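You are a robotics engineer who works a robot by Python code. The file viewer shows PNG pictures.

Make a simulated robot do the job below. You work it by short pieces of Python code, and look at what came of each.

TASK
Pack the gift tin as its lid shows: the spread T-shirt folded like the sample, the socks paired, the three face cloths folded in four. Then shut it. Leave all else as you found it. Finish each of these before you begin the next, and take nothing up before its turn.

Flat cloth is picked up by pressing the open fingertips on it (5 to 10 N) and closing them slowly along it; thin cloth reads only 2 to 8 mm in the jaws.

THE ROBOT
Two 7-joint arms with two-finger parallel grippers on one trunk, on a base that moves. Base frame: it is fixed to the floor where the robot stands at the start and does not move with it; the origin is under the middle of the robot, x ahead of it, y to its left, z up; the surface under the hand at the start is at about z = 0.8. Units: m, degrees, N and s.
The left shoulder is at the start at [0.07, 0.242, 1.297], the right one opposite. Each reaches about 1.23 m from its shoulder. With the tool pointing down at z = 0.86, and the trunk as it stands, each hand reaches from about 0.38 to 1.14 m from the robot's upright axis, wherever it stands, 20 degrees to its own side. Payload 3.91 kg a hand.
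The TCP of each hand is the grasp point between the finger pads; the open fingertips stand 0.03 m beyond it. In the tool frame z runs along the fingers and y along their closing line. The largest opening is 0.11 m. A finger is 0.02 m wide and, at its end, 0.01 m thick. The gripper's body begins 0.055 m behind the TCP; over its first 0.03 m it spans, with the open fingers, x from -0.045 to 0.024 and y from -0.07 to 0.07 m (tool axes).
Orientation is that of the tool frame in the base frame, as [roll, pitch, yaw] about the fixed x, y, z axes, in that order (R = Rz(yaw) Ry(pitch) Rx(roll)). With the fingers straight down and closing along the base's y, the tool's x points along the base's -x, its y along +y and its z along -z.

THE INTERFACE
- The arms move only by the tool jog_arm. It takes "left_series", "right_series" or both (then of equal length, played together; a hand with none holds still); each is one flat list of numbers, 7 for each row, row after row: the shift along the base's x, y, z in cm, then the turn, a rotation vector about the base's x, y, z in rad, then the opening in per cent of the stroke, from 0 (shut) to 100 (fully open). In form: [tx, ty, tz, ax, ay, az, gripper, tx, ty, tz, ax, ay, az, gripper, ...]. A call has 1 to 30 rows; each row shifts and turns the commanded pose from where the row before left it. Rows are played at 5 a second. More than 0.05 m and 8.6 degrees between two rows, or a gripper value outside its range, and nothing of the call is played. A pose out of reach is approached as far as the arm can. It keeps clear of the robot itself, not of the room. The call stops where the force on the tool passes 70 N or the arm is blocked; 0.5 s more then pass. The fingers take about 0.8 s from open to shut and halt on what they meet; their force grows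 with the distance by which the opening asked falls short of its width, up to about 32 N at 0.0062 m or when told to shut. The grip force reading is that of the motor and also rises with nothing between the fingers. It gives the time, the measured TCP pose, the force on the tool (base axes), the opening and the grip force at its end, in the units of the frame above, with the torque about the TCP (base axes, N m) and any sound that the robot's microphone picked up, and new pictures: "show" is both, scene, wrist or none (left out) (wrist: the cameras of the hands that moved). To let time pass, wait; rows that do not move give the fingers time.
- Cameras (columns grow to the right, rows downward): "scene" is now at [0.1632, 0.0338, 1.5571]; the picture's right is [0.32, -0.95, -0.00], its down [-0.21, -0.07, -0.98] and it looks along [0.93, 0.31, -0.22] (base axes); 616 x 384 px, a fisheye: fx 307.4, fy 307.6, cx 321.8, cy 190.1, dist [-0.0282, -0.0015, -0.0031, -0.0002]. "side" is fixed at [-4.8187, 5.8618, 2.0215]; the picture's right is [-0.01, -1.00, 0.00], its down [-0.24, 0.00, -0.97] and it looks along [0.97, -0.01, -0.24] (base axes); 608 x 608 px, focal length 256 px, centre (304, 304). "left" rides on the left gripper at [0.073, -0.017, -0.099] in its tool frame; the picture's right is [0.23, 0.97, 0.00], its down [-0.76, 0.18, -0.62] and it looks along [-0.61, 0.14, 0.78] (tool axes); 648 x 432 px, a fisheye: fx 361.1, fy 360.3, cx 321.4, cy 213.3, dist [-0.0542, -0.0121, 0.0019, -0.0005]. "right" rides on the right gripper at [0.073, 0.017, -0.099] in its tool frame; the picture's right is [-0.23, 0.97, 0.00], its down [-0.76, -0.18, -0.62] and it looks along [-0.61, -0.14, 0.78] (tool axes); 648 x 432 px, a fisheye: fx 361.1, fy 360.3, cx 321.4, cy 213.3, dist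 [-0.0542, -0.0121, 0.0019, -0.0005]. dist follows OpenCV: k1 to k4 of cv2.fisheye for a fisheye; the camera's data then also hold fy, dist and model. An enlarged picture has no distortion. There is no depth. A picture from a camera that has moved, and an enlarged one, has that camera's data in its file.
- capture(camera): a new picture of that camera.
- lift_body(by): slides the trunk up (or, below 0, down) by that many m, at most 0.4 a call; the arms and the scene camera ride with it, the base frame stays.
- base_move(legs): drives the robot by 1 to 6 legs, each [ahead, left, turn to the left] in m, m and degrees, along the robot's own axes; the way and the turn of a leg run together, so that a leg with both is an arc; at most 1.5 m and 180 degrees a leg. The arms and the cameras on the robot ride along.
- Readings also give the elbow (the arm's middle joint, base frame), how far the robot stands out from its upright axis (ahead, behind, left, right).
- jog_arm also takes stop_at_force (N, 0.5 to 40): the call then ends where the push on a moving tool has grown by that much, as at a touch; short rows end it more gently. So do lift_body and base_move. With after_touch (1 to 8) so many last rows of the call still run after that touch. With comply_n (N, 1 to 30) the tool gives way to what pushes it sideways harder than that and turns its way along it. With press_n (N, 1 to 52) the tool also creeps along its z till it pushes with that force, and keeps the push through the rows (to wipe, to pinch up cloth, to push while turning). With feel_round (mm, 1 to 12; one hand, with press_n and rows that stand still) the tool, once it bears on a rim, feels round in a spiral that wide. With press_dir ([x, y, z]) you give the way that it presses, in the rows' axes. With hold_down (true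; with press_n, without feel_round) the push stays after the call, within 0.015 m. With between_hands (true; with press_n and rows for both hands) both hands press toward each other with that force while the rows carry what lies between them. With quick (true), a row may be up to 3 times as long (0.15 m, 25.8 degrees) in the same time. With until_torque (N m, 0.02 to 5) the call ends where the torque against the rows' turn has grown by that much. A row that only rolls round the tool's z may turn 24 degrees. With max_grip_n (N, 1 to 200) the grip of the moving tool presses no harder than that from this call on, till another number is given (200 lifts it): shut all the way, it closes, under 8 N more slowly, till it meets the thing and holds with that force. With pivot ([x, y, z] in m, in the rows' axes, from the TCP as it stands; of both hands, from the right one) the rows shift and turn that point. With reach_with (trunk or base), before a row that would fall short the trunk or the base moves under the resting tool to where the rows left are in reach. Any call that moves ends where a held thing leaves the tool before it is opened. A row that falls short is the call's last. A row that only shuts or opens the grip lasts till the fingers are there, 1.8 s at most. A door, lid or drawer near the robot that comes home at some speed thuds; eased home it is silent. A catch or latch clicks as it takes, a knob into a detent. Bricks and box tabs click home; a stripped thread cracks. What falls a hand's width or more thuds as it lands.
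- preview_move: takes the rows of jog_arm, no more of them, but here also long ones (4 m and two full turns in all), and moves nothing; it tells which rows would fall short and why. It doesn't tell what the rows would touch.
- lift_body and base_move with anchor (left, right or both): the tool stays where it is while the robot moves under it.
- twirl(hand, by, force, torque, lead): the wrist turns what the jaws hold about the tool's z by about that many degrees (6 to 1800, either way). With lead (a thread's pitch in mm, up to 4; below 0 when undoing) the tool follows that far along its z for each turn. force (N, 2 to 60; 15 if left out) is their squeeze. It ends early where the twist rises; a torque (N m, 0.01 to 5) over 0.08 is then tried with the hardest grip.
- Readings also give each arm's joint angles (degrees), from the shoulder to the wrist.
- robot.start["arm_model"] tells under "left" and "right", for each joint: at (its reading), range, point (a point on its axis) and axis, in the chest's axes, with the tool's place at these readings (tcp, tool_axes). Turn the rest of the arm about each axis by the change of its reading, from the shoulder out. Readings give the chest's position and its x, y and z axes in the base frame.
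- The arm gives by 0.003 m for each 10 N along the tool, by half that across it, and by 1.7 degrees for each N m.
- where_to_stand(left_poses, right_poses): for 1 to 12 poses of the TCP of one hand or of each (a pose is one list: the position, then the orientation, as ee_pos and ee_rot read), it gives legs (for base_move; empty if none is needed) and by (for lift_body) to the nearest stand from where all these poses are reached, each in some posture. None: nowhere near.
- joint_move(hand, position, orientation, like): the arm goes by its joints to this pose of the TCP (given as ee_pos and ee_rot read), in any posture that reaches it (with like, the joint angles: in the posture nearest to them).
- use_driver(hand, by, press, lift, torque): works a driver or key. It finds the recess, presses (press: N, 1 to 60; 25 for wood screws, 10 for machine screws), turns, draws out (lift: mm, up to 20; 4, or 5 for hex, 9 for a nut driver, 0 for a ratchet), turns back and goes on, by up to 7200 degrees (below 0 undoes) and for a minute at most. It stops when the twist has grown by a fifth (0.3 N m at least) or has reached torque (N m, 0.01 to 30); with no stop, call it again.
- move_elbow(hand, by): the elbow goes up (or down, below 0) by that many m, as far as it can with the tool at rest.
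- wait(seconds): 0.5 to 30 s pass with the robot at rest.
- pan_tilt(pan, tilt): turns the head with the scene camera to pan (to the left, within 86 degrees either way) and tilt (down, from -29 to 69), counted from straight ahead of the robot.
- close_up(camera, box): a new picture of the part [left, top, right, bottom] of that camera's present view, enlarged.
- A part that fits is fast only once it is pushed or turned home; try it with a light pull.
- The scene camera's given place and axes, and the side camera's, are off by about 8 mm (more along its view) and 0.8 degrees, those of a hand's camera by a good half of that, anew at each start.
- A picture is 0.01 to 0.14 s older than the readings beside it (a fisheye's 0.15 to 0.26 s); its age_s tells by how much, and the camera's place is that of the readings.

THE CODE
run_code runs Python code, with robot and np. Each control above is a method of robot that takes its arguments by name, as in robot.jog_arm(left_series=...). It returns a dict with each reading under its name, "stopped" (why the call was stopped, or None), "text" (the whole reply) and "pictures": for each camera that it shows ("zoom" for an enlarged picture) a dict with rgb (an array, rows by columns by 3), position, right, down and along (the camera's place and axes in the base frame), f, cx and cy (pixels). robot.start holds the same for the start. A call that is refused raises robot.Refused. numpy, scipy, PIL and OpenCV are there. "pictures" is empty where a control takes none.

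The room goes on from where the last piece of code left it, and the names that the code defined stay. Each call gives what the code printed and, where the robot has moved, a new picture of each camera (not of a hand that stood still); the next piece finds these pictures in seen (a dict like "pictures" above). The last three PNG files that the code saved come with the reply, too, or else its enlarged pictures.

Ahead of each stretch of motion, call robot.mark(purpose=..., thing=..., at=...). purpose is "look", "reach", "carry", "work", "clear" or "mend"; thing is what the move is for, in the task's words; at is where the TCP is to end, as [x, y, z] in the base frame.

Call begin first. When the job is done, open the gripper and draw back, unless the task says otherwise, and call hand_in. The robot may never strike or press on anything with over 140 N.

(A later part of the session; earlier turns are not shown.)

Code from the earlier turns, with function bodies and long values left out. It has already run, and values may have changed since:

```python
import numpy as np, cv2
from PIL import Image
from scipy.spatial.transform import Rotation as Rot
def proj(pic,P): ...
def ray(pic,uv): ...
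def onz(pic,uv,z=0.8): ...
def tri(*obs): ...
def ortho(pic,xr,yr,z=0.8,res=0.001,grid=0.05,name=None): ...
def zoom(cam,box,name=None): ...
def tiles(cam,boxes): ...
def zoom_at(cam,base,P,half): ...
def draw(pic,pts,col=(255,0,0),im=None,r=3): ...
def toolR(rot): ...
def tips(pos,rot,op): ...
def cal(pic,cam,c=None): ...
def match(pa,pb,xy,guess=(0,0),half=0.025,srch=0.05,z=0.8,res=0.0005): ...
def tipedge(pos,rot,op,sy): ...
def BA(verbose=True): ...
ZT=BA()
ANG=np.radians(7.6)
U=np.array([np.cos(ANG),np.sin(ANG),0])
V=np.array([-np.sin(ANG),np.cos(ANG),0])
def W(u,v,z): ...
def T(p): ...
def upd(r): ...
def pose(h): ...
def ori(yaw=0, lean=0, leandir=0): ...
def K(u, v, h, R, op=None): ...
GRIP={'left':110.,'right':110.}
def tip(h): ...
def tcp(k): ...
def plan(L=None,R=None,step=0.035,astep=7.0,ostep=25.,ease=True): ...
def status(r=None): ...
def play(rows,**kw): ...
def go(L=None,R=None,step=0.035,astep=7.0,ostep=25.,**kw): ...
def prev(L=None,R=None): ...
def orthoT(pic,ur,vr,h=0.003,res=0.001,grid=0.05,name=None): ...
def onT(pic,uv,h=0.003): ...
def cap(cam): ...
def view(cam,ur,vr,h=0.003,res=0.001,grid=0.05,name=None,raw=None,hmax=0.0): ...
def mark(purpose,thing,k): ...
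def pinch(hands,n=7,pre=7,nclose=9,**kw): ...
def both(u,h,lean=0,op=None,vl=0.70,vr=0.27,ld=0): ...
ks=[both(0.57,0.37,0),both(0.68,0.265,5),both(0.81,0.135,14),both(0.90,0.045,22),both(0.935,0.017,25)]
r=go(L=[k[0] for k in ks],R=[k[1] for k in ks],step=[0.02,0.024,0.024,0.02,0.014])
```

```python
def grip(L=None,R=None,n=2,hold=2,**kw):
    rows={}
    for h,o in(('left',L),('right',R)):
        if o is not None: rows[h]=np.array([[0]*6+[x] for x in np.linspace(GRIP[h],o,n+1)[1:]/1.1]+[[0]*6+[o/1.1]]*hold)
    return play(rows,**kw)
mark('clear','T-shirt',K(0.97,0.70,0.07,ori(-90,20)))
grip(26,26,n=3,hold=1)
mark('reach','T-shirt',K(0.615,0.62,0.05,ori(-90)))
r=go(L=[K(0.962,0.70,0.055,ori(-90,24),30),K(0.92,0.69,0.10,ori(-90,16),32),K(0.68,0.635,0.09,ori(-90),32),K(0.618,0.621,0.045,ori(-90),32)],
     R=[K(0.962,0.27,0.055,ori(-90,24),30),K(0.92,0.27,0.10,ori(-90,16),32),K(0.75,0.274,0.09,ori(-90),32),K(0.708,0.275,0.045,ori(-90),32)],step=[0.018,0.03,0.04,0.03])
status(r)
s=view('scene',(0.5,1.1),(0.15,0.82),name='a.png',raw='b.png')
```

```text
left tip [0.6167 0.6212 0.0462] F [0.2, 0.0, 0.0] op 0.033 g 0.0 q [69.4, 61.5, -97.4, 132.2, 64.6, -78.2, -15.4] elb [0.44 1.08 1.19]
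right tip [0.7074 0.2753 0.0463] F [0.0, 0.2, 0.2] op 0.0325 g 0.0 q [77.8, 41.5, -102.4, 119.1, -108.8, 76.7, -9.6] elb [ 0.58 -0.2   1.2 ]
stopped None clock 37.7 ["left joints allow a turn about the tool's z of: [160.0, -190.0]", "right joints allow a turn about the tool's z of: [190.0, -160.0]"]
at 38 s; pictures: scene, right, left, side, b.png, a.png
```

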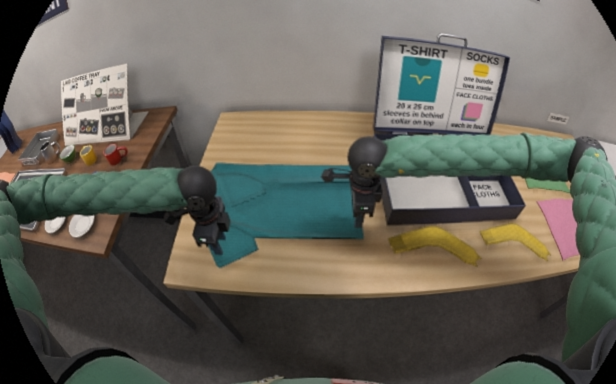

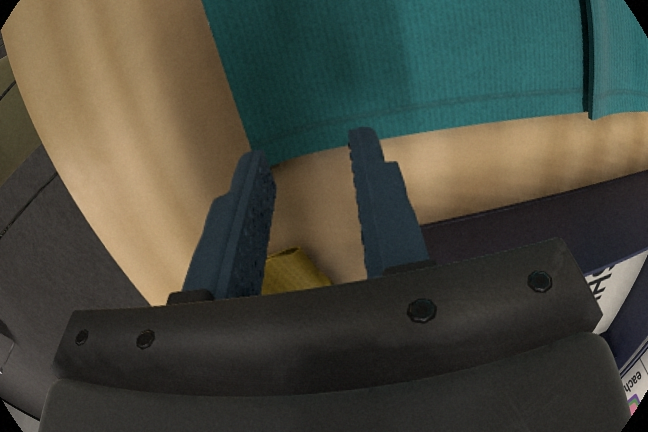

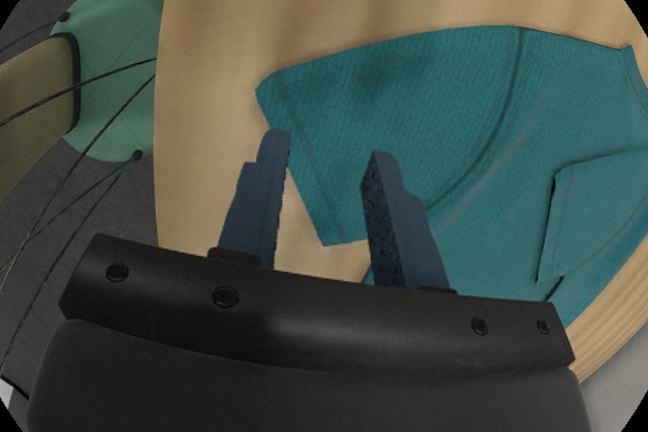

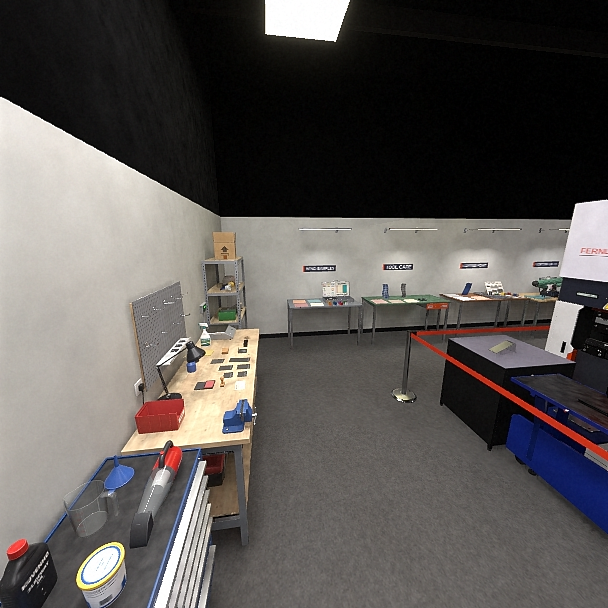

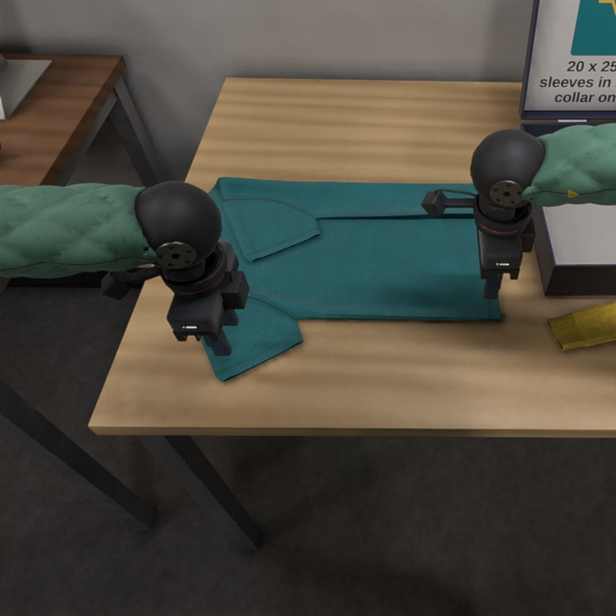

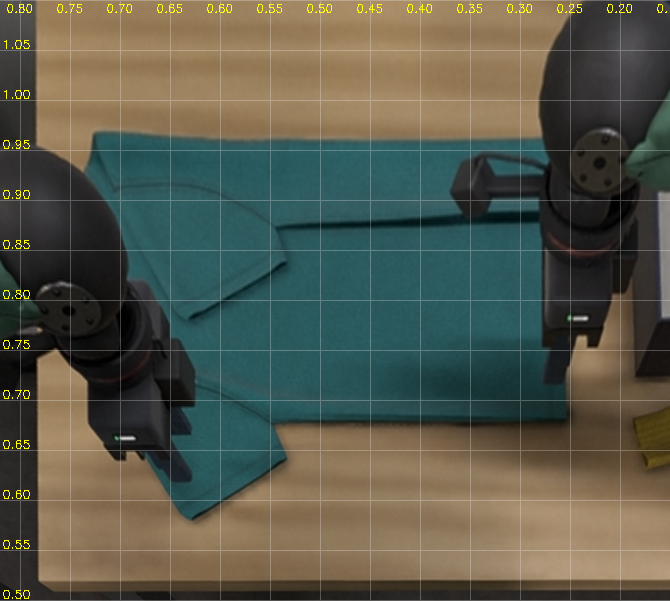

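```python
orthoT(cal(seen['left'],'left'),(0.53,0.98),(0.45,0.80),res=0.0006,name='a.png')
orthoT(cal(seen['right'],'right'),(0.62,1.0),(0.17,0.40),res=0.0006,name='b.png')
```

```text
at 38 s; pictures: a.png, b.png
```

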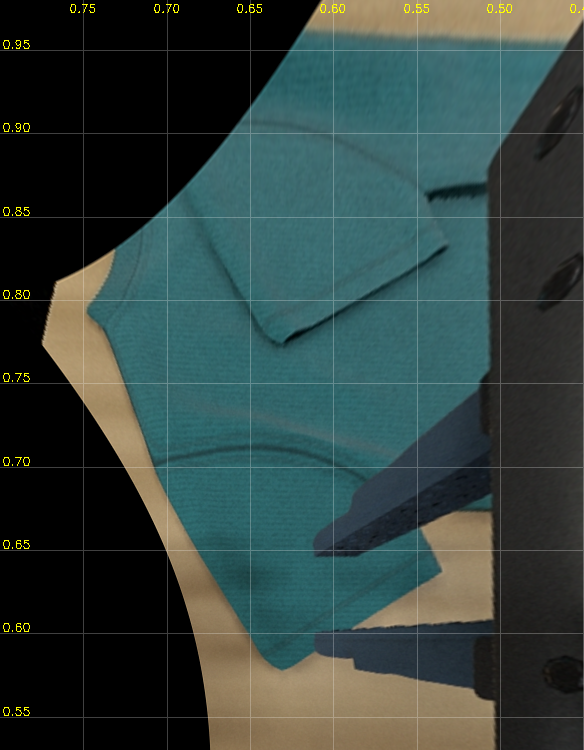

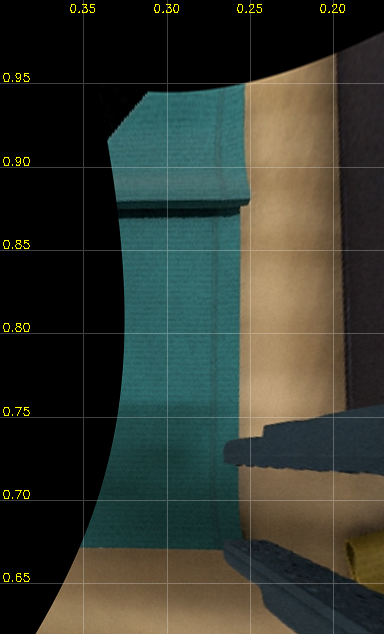

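```python
def pinch(hands,n=7,pre=4,nclose=8,shift=None,**kw):
    rows={}
    for h in hands:
        o=GRIP[h]/1.1
        a=np.array([[0]*6+[o]]*pre+[[0]*6+[x] for x in np.linspace(o,0,nclose+1)[1:]]+[[0]*7],float)
        if shift is not None:
            sh=shift[h] if isinstance(shift,dict) else shift
            a[pre:pre+nclose,:3]=np.array(sh)*100/nclose
        rows[h]=a
    r=play(rows,press_n=n,**kw);status(r);return r
r=go(L=[K(0.614,0.626,0.008,ori(-90),32)],R=[K(0.702,0.276,0.008,ori(-90),32)],step=0.02)
r=pinch(['left','right'],shift=U*0.013)
```

```text
left tip [6.276e-01 6.257e-01 4.000e-04] F [-1.9, -0.1, 7.2] op 0.0022 g 17.7 q [67.3, 60.2, -99.5, 128.0, 62.0, -74.6, -17.1] elb [0.45 1.07 1.18]
right tip [0.7146 0.2756 0.001 ] F [-2.0, -0.1, 6.4] op 0.0027 g 23.3 q [74.7, 40.3, -103.4, 115.6, -111.7, 74.7, -10.4] elb [ 0.58 -0.19  1.17]
stopped None clock 41.8 ["left joints allow a turn about the tool's z of: [160.0, -200.0]", "right joints allow a turn about the tool's z of: [190.0, -170.0]"]
at 42 s; pictures: scene, right, left, side
```

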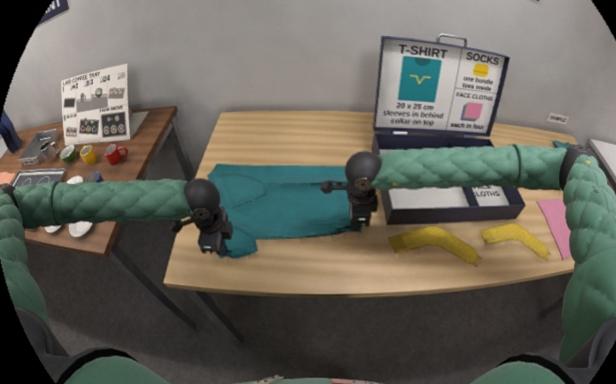

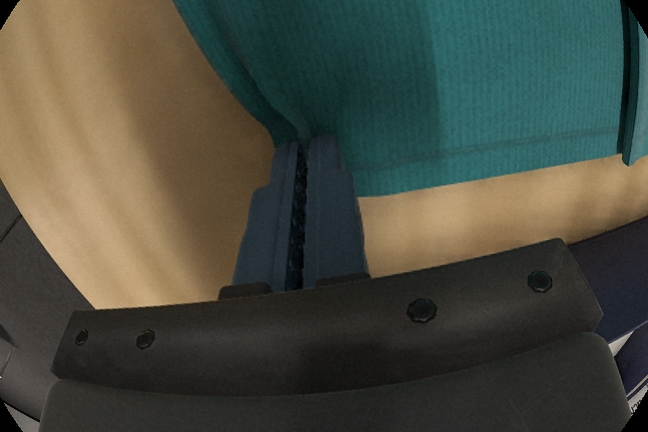

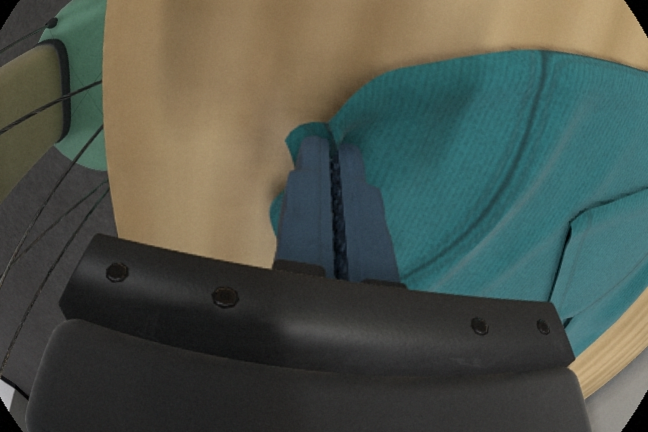

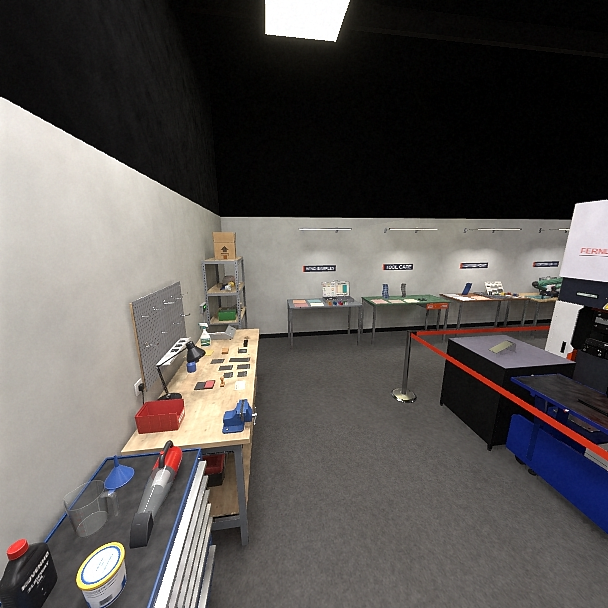

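```python
mark('work','T-shirt',K(0.87,0.626,0.02,ori(-90,25)))
r=go(L=[K(0.655,0.626,0.058,ori(-90)),K(0.725,0.626,0.103,ori(-90,5))],R=[K(0.72,0.276,0.02,ori(-90)),K(0.742,0.276,0.037,ori(-90,5))],step=0.018)
status(r)
s=view('scene',(0.5,1.1),(0.15,0.82),raw='b.png')
```

```text
left tip [0.725  0.6268 0.1011] F [0.2, -0.1, -0.1] op 0.0021 g 18.1 q [76.0, 57.1, -93.1, 119.8, 79.8, -82.9, -26.2] elb [0.49 1.05 1.22]
right tip [0.7422 0.2756 0.0344] F [0.0, 0.2, 0.2] op 0.0027 g 22.6 q [76.9, 39.7, -100.8, 112.0, -102.5, 77.4, -16.2] elb [ 0.59 -0.18  1.19]
stopped None clock 44.2 ["left joints allow a turn about the tool's z of: [140.0, -200.0]", "right joints allow a turn about the tool's z of: [190.0, -150.0]"]
at 45 s; pictures: scene, right, left, side, b.png
```

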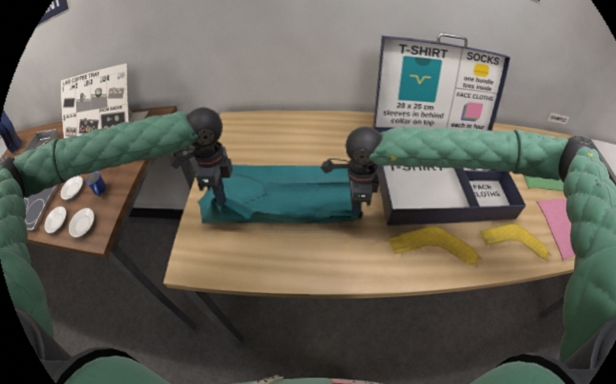

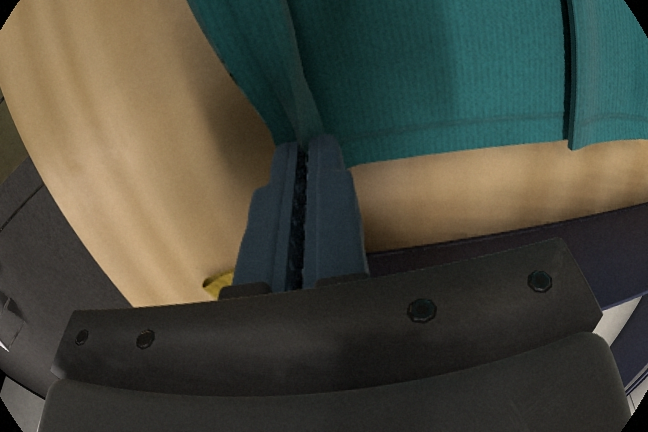

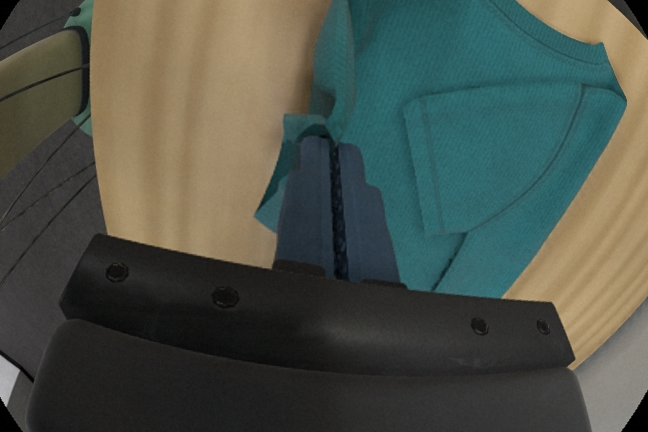

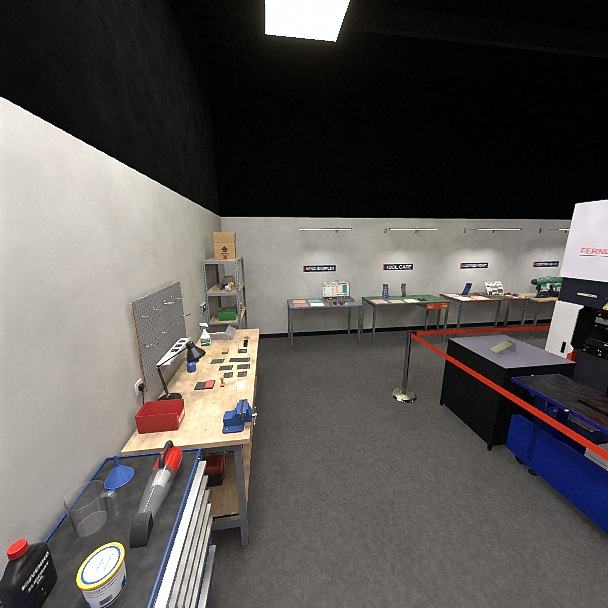

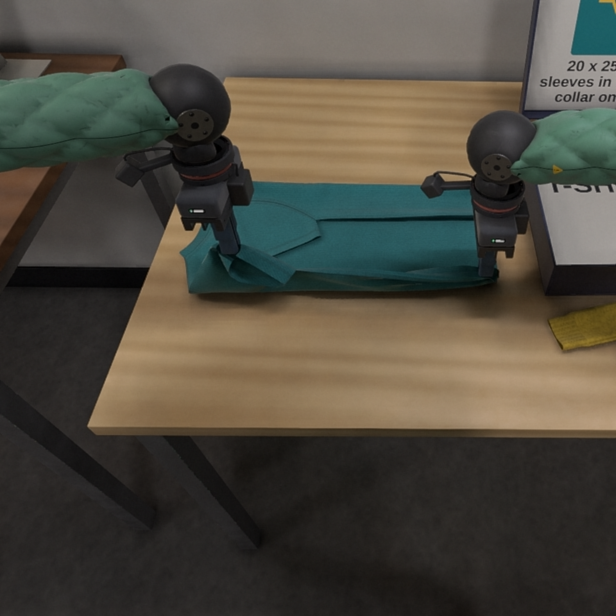

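```python
L_=[K(0.79,0.626,0.10,ori(-90,16)),K(0.845,0.626,0.062,ori(-90,28)),K(0.872,0.626,0.026,ori(-90,35))]
R_=[K(0.764,0.276,0.04,ori(-90,16)),K(0.781,0.276,0.032,ori(-90,28)),K(0.789,0.276,0.021,ori(-90,35))]
r=go(L=L_,R=R_,step=0.018,astep=5)
status(r)
s=view('scene',(0.65,1.05),(0.15,0.82),h=0.008,name='a.png',raw='b.png')
```

```text
left tip [0.8719 0.6252 0.0255] F [0.0, 0.1, 0.2] op 0.0021 g 18.0 q [73.7, 36.9, -94.2, 76.6, 102.5, -99.9, -49.4] elb [0.61 0.91 1.17]
right tip [0.789  0.2763 0.0205] F [-0.2, 0.1, 0.0] op 0.0025 g 22.6 q [74.4, 31.2, -98.1, 87.9, -74.3, 92.4, -34.4] elb [ 0.63 -0.12  1.16]
stopped None clock 47.4 ["left joints allow a turn about the tool's z of: [120.0, -230.0]", "right joints allow a turn about the tool's z of: [220.0, -130.0]"]
at 48 s; pictures: scene, right, left, side, b.png, a.png
```

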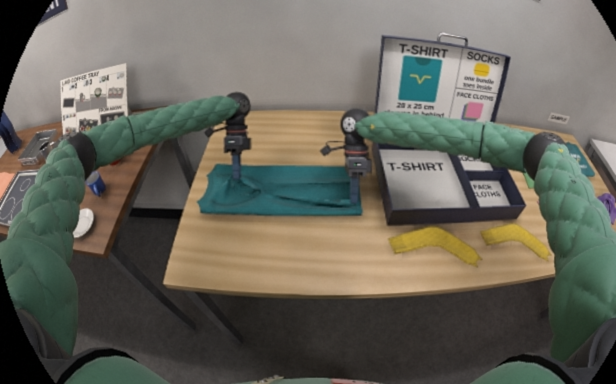

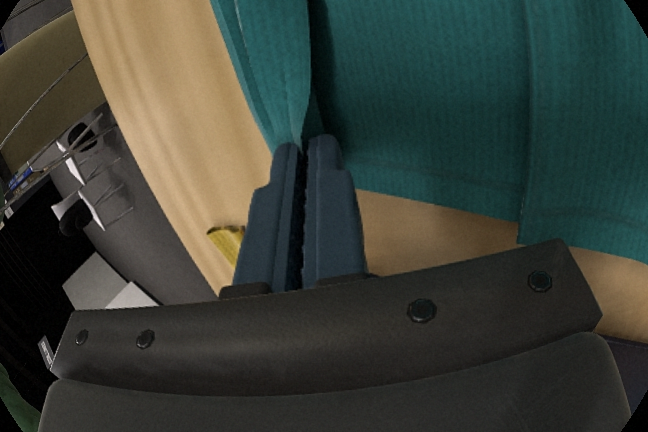

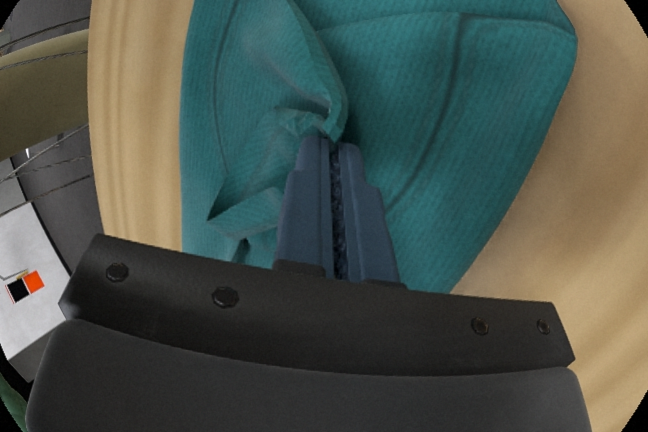

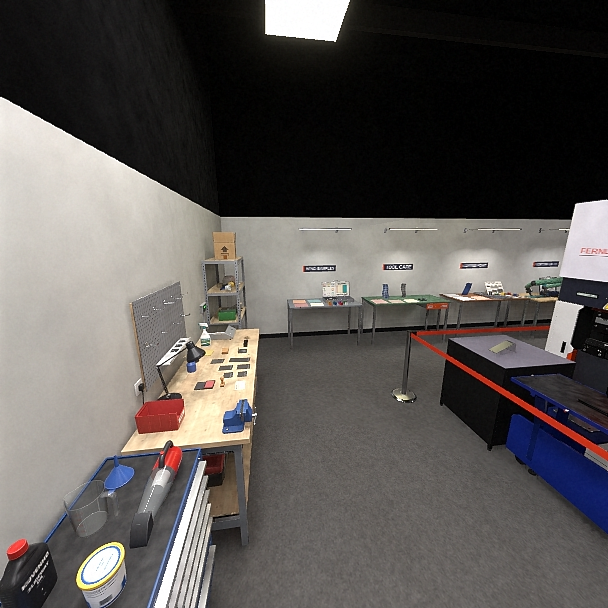

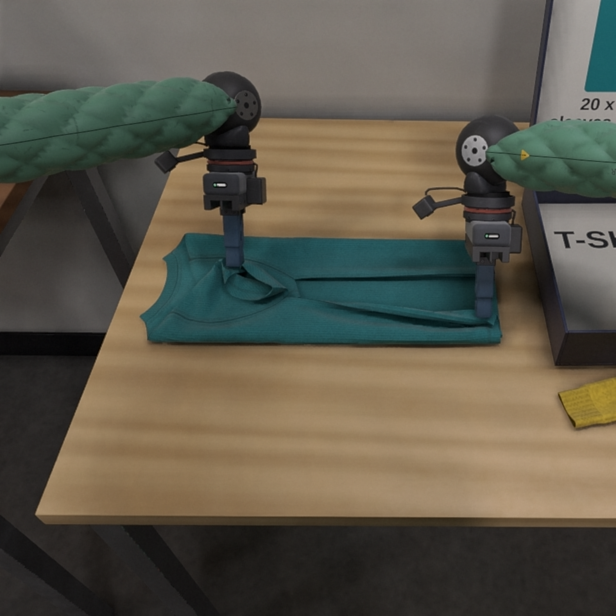

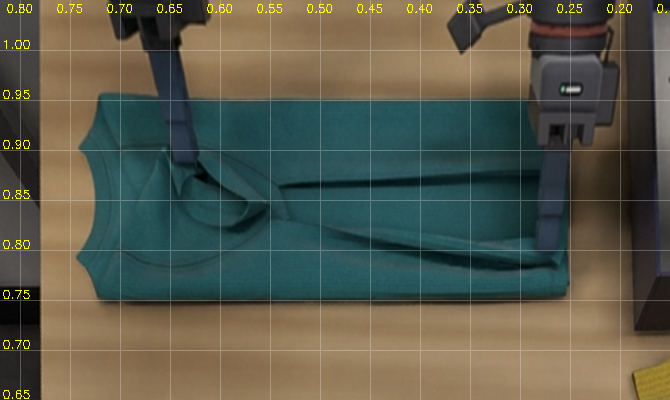

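```python
mark('clear','T-shirt',K(0.94,0.626,0.08,ori(-90,20)))
grip(18,18,n=2,hold=1)
r=go(L=[K(0.905,0.626,0.028,ori(-90,33),20),K(0.935,0.626,0.04,ori(-90,28),22),K(0.945,0.62,0.09,ori(-90,18),30)],
     R=[K(0.818,0.276,0.022,ori(-90,33),20),K(0.842,0.276,0.034,ori(-90,28),22),K(0.86,0.278,0.09,ori(-90,18),30)],step=[0.012,0.016,0.025])
status(r)
s=view('scene',(0.65,1.05),(0.15,0.82),h=0.008,name='a.png',raw='b.png')
```

```text
left tip [0.9449 0.6203 0.0901] F [0.0, 0.0, -0.1] op 0.0291 g 0.1 q [78.5, 37.7, -91.8, 78.8, 94.2, -92.9, -48.5] elb [0.61 0.92 1.21]
right tip [0.8603 0.2778 0.0899] F [-0.2, 0.6, 0.0] op 0.0301 g 0.1 q [80.3, 32.5, -96.2, 90.9, -83.7, 87.7, -32.3] elb [ 0.63 -0.12  1.21]
stopped None clock 51.0 ["left joints allow a turn about the tool's z of: [120.0, -220.0]", "right joints allow a turn about the tool's z of: [210.0, -130.0]"]
at 51 s; pictures: scene, right, left, side, b.png, a.png
```

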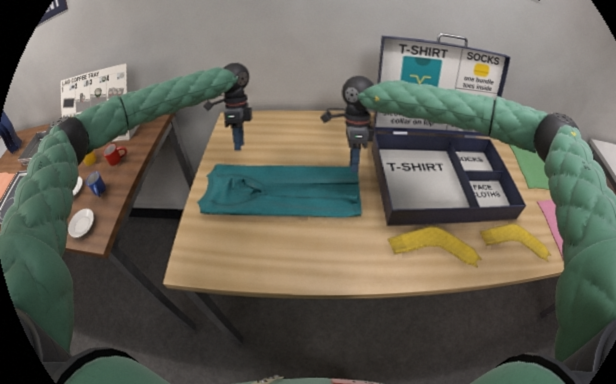

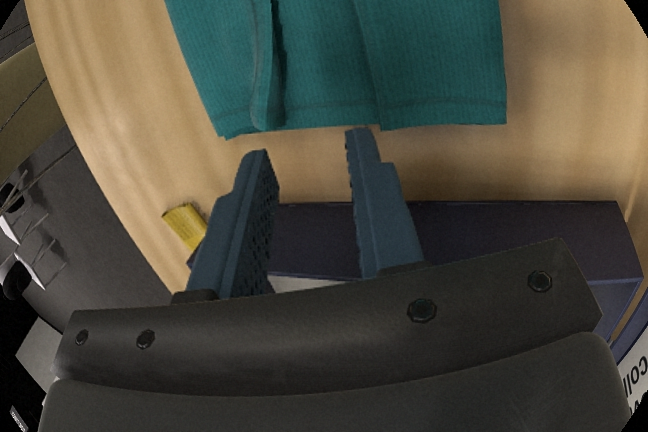

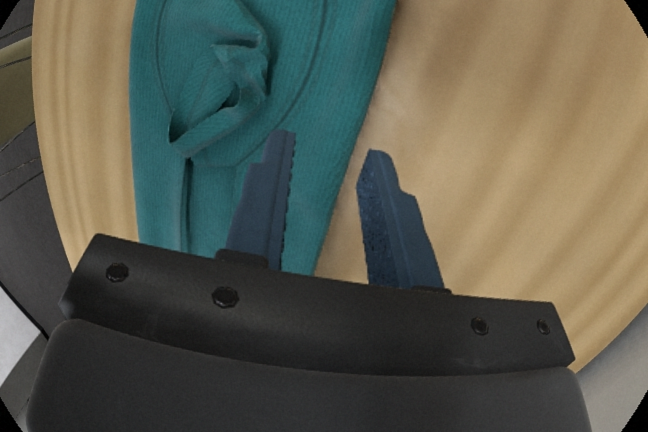

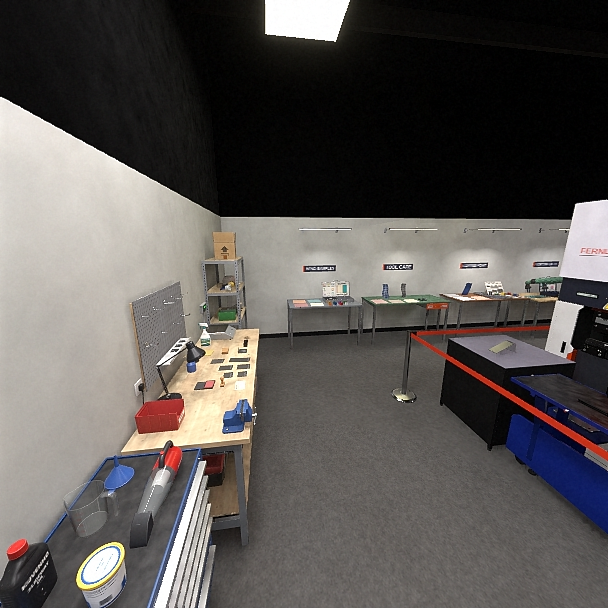

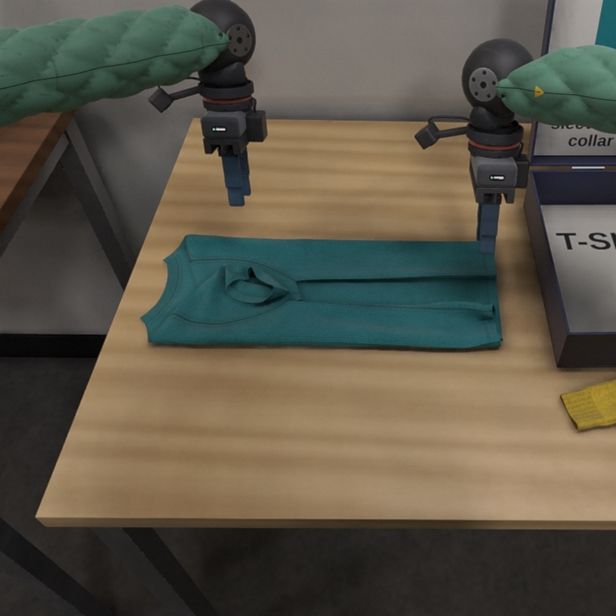

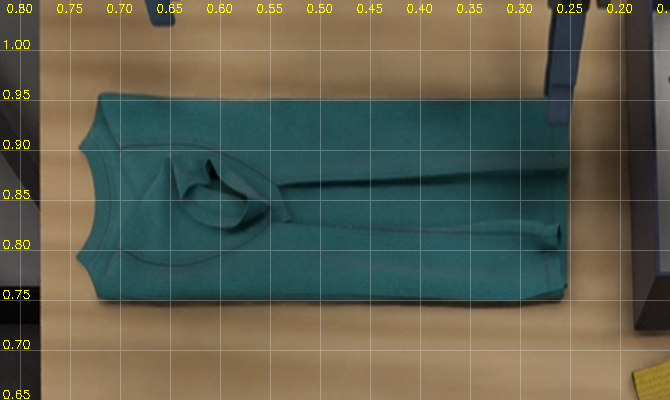

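```python
z1=cal(zoom('scene',[205,150,285,230],'a.png'),'scene')
z2=cal(zoom('left',[120,0,340,220],'b.png'),'left')
z3=cal(zoom('right',[180,0,360,180],'c.png'),'right')
```

```text
at 51 s; pictures: a.png, b.png, c.png
```

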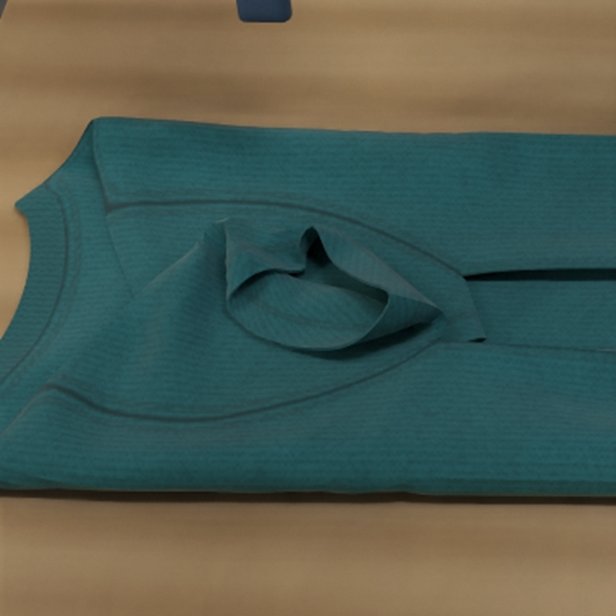

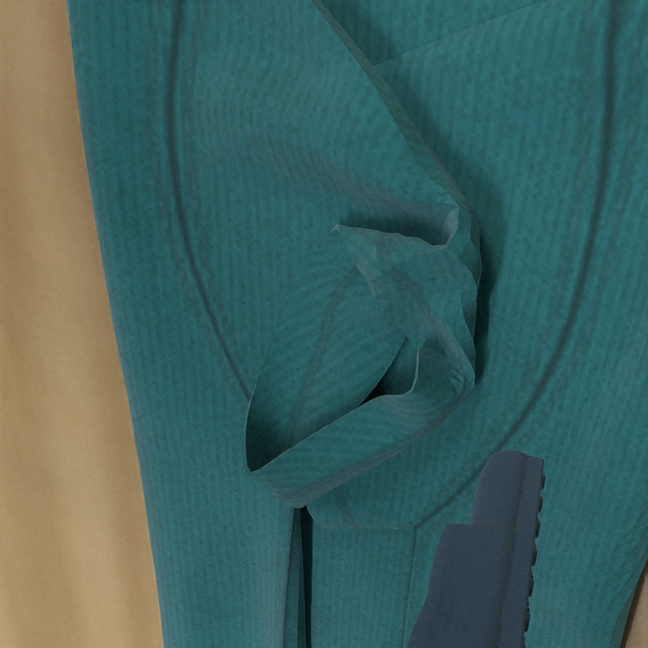

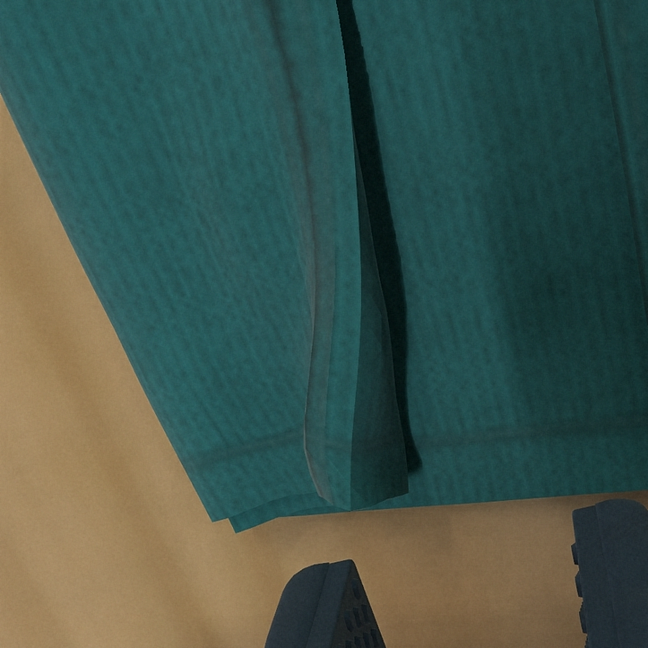

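```python
def triT(*obs):
    p,e=tri(*obs);q=T(p);q[2]-=ZT;return q.round(4),np.round(e,4)
for a,b in(((442,312),(290,505)),((228,303),(335,228)),((312,228),(472,385)),((222,220),(455,207)),((133,297),(374,66)),((484,338),(313,522))):
    print(triT((z1,a),(z2,b)))
print(onT(z1,[[330,348],[280,340],[387,292]],0.022))
print(onT(z2,[[247,450],[270,330],[385,395]],0.022))
```

```text
(array([0.8277, 0.5455, 0.0249]), array([0.0011, 0.0011]))
(array([0.8374, 0.6351, 0.0182]), array([0.0004, 0.0004]))
(array([0.8823, 0.6072, 0.0172]), array([0.0009, 0.0009]))
(array([0.8765, 0.6479, 0.0249]), array([0.0044, 0.0044]))
(array([0.8439, 0.675 , 0.0143]), array([0.001, 0.001]))
(array([0.8265, 0.5304, 0.0099]), array([0.0016, 0.0016]))
[[0.8109611  0.58777167 0.022     ]
 [0.81481865 0.608552   0.022     ]
 [0.84158252 0.56939544 0.022     ]]
[[0.80894307 0.55908045 0.022     ]
 [0.81886146 0.60239943 0.022     ]
 [0.85787732 0.59585933 0.022     ]]
at 51 s; pictures: none, as the robot has not moved
```

```python
def orr(yaw,side=0,sidedir=0,lean=0,leandir=90):
    a=np.radians(leandir)+ANG;ax=np.array([-np.sin(a),np.cos(a),0])
    return Rot.from_rotvec(ax*np.radians(lean))*ori(yaw,side,sidedir)
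for sd in (0,6,10):
    print('side',sd)
    def pair(v,h,lean=0,op=34): return K(0.93,v,h,orr(-179.9,sd,0,lean),op),K(0.775,v,h,orr(-179.9,sd,180,lean),op)
    ks=[pair(0.285,0.01),pair(0.38,0.13),pair(0.52,0.16,10),pair(0.68,0.03,35)]
    prev(L=[K(0.95,0.45,0.1,ori(-140))]+[k[0] for k in ks],R=[K(0.78,0.28,0.1,ori(-140))]+[k[1] for k in ks])
```

```text
side 0
every row is in reach
side 6
every row is in reach
side 10
every row is in reach
at 51 s; pictures: scene, side
```

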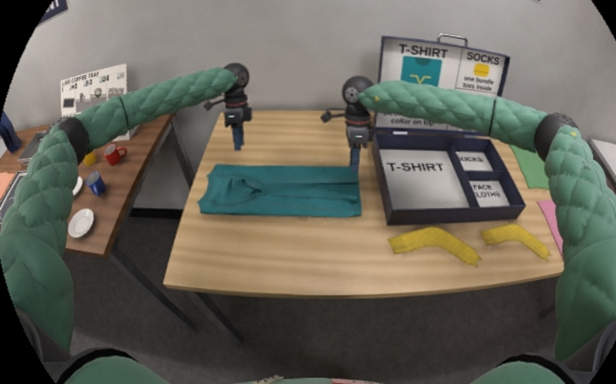

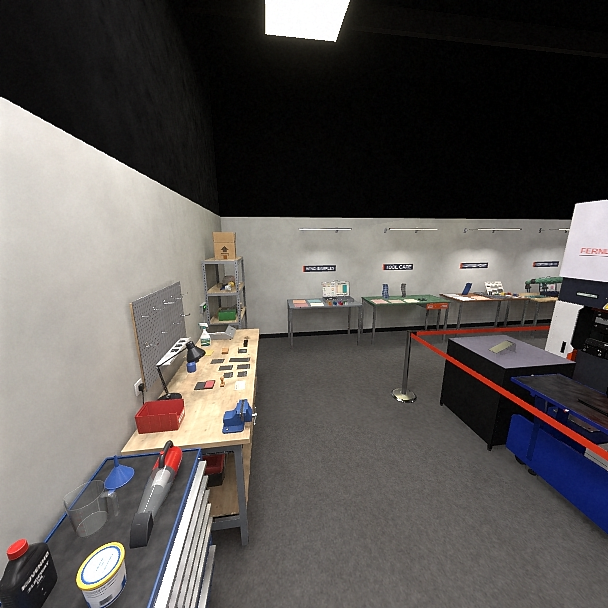

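```python
def pair(v,h,lean=0,op=None,sd=7,ul=0.928,ur=0.779): return K(ul,v,h,orr(-180,sd,0,lean),op),K(ur,v,h,orr(-180,sd,180,lean),op)
a,b=pair(0.284,0.05,op=36)
mark('reach','T-shirt',a)
r=go(L=[K(0.945,0.45,0.10,orr(-145,7,0),36),K(0.932,0.32,0.085,orr(-176,7,0),36),a],R=[K(0.79,0.283,0.085,orr(-155,4,180),36),K(0.779,0.284,0.065,orr(-180,7,180),36),b],step=[0.035,0.03,0.02])
status(r)
s=view('scene',(0.65,1.05),(0.15,0.5),h=0.008,raw='b.png',hmax=0.3)
o1=orthoT(cal(seen['left'],'left'),(0.7,1.0),(0.18,0.40),h=0.008,res=0.0005);o2=orthoT(cal(seen['right'],'right'),(0.7,1.0),(0.18,0.40),h=0.008,res=0.0005)
Image.fromarray(np.hstack([o1,o2])).save('a.png')
```

```text
left tip [0.9277 0.2846 0.0499] F [0.0, 0.2, 0.2] op 0.0351 g 0.0 q [76.6, 13.5, -93.4, 75.2, 84.8, -83.3, -117.7] elb [0.69 0.71 1.17]
right tip [0.7781 0.2837 0.0495] F [0.1, 0.3, 0.2] op 0.0362 g 0.1 q [76.2, 39.5, -98.6, 113.9, -114.7, 76.9, 78.1] elb [ 0.59 -0.18  1.19]
stopped None clock 55.9 ["left joints allow a turn about the tool's z of: [50.0, -290.0]", "right joints allow a turn about the tool's z of: [100.0, -260.0]"]
at 56 s; pictures: scene, right, left, side, b.png, a.png
```

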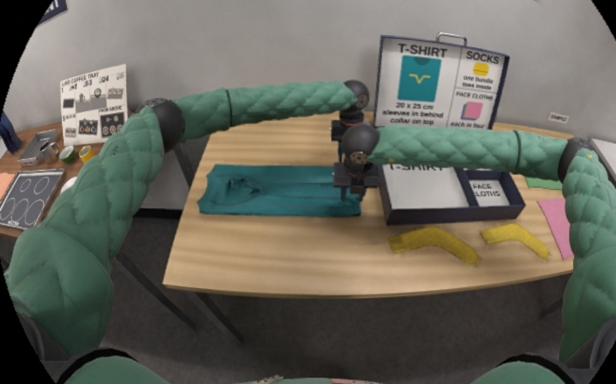

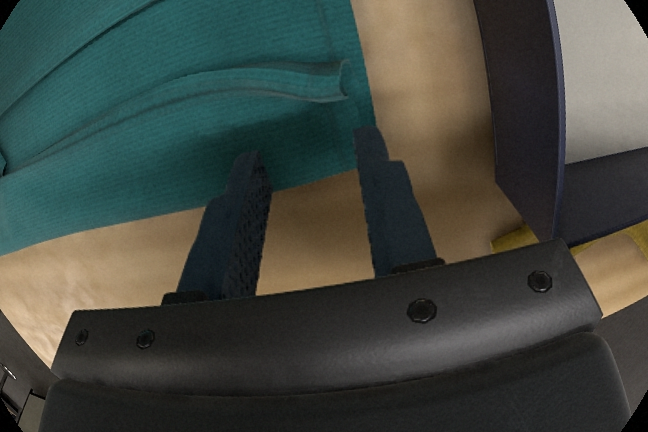

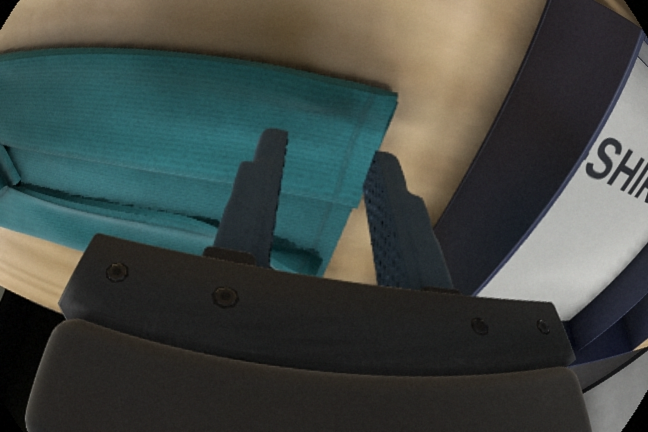

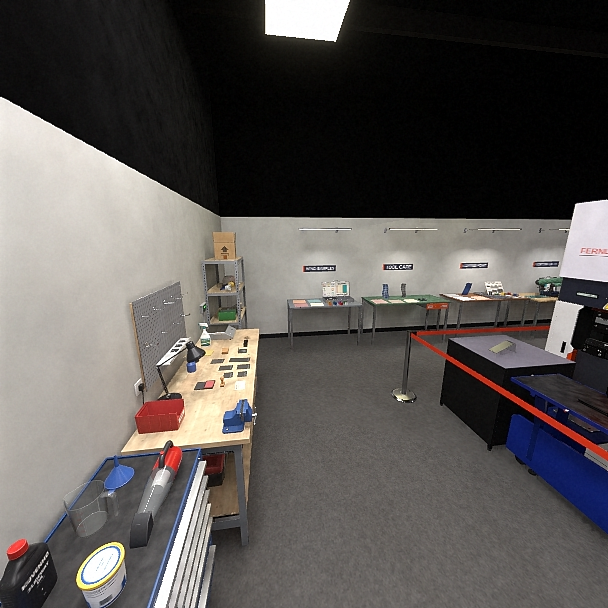

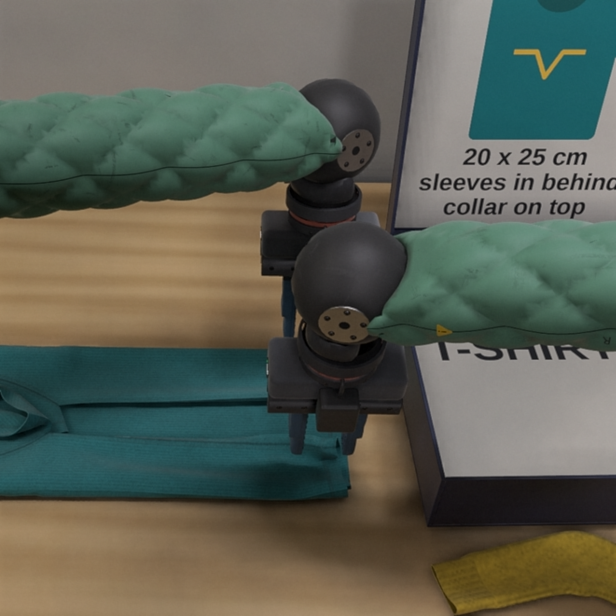

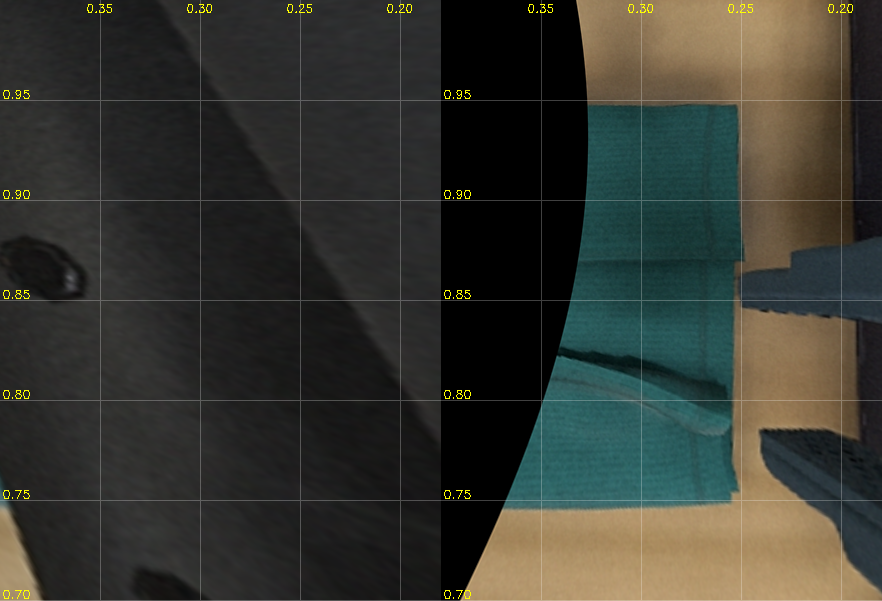

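```python
a,b=pair(0.282,0.012,op=36,ul=0.925,ur=0.771)
r=go(L=[a],R=[b],step=0.02)
r=pinch(['left','right'],shift=V*0.014,pre=4,press_dir=[0,0,-1])
```

```text
left tip [0.9255 0.2937 0.0031] F [-0.4, -2.1, 6.6] op 0.0061 g 11.5 q [74.0, 13.7, -94.7, 73.7, 83.0, -80.2, -118.8] elb [0.68 0.71 1.15]
right tip [0.772  0.2955 0.0034] F [0.0, -2.0, 6.5] op 0.0025 g 12.5 q [72.8, 37.5, -99.6, 111.5, -118.1, 75.4, 78.9] elb [ 0.59 -0.17  1.16]
stopped None clock 60.3 ["left joints allow a turn about the tool's z of: [50.0, -290.0]", "right joints allow a turn about the tool's z of: [100.0, -260.0]"]
at 60 s; pictures: scene, right, left, side
```

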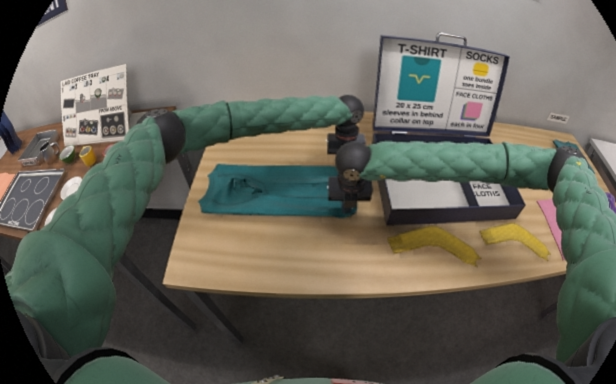

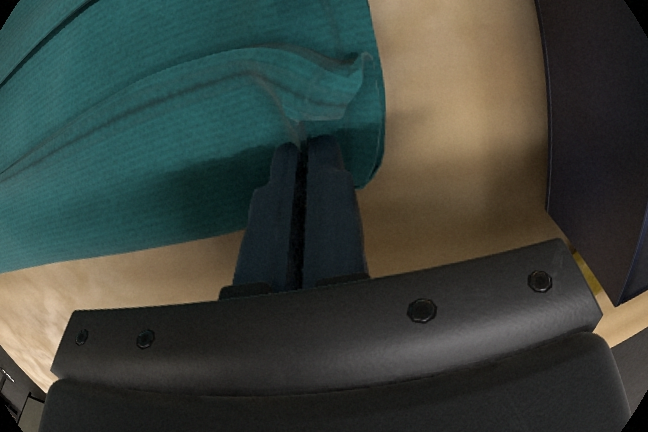

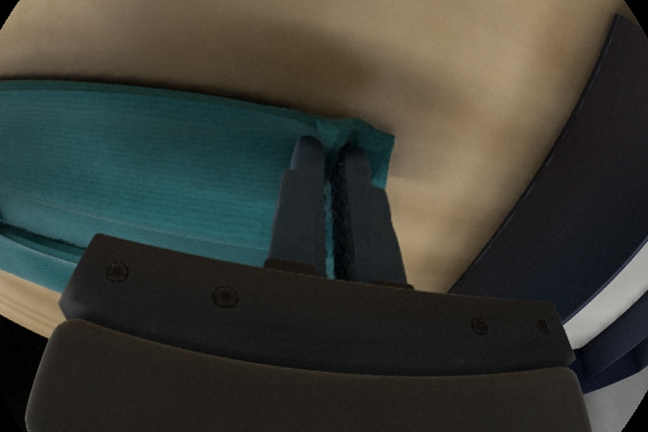

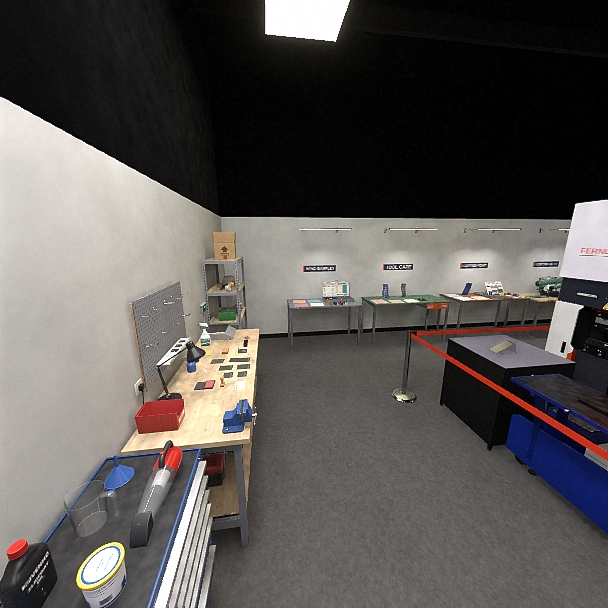

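```python
def pair(v,h,lean=0,op=None,sd=7,ul=0.925,ur=0.771): return K(ul,v,h,orr(-180,sd,0,lean),op),K(ur,v,h,orr(-180,sd,180,lean),op)
def go2(ks,**kw): return go(L=[k[0] for k in ks],R=[k[1] for k in ks],**kw)
mark('work','T-shirt',pair(0.672,0.03,22)[0])
r=go2([pair(0.305,0.035),pair(0.34,0.088)],step=0.018)
status(r)
s=view('scene',(0.65,1.05),(0.15,0.5),h=0.008,raw='b.png',hmax=0.2)
```

```text
left tip [0.9244 0.3424 0.0847] F [0.0, -0.1, -0.2] op 0.0061 g 10.9 q [78.5, 19.6, -92.6, 81.1, 86.1, -85.2, -117.8] elb [0.68 0.77 1.19]
right tip [0.7701 0.3406 0.0854] F [0.2, -0.1, 0.0] op 0.0024 g 12.3 q [77.4, 34.4, -96.3, 114.3, -112.6, 81.1, 82.2] elb [ 0.62 -0.14  1.19]
stopped None clock 62.1 ["left joints allow a turn about the tool's z of: [50.0, -290.0]", "right joints allow a turn about the tool's z of: [110.0, -260.0]"]
at 62 s; pictures: scene, right, left, side, b.png
```

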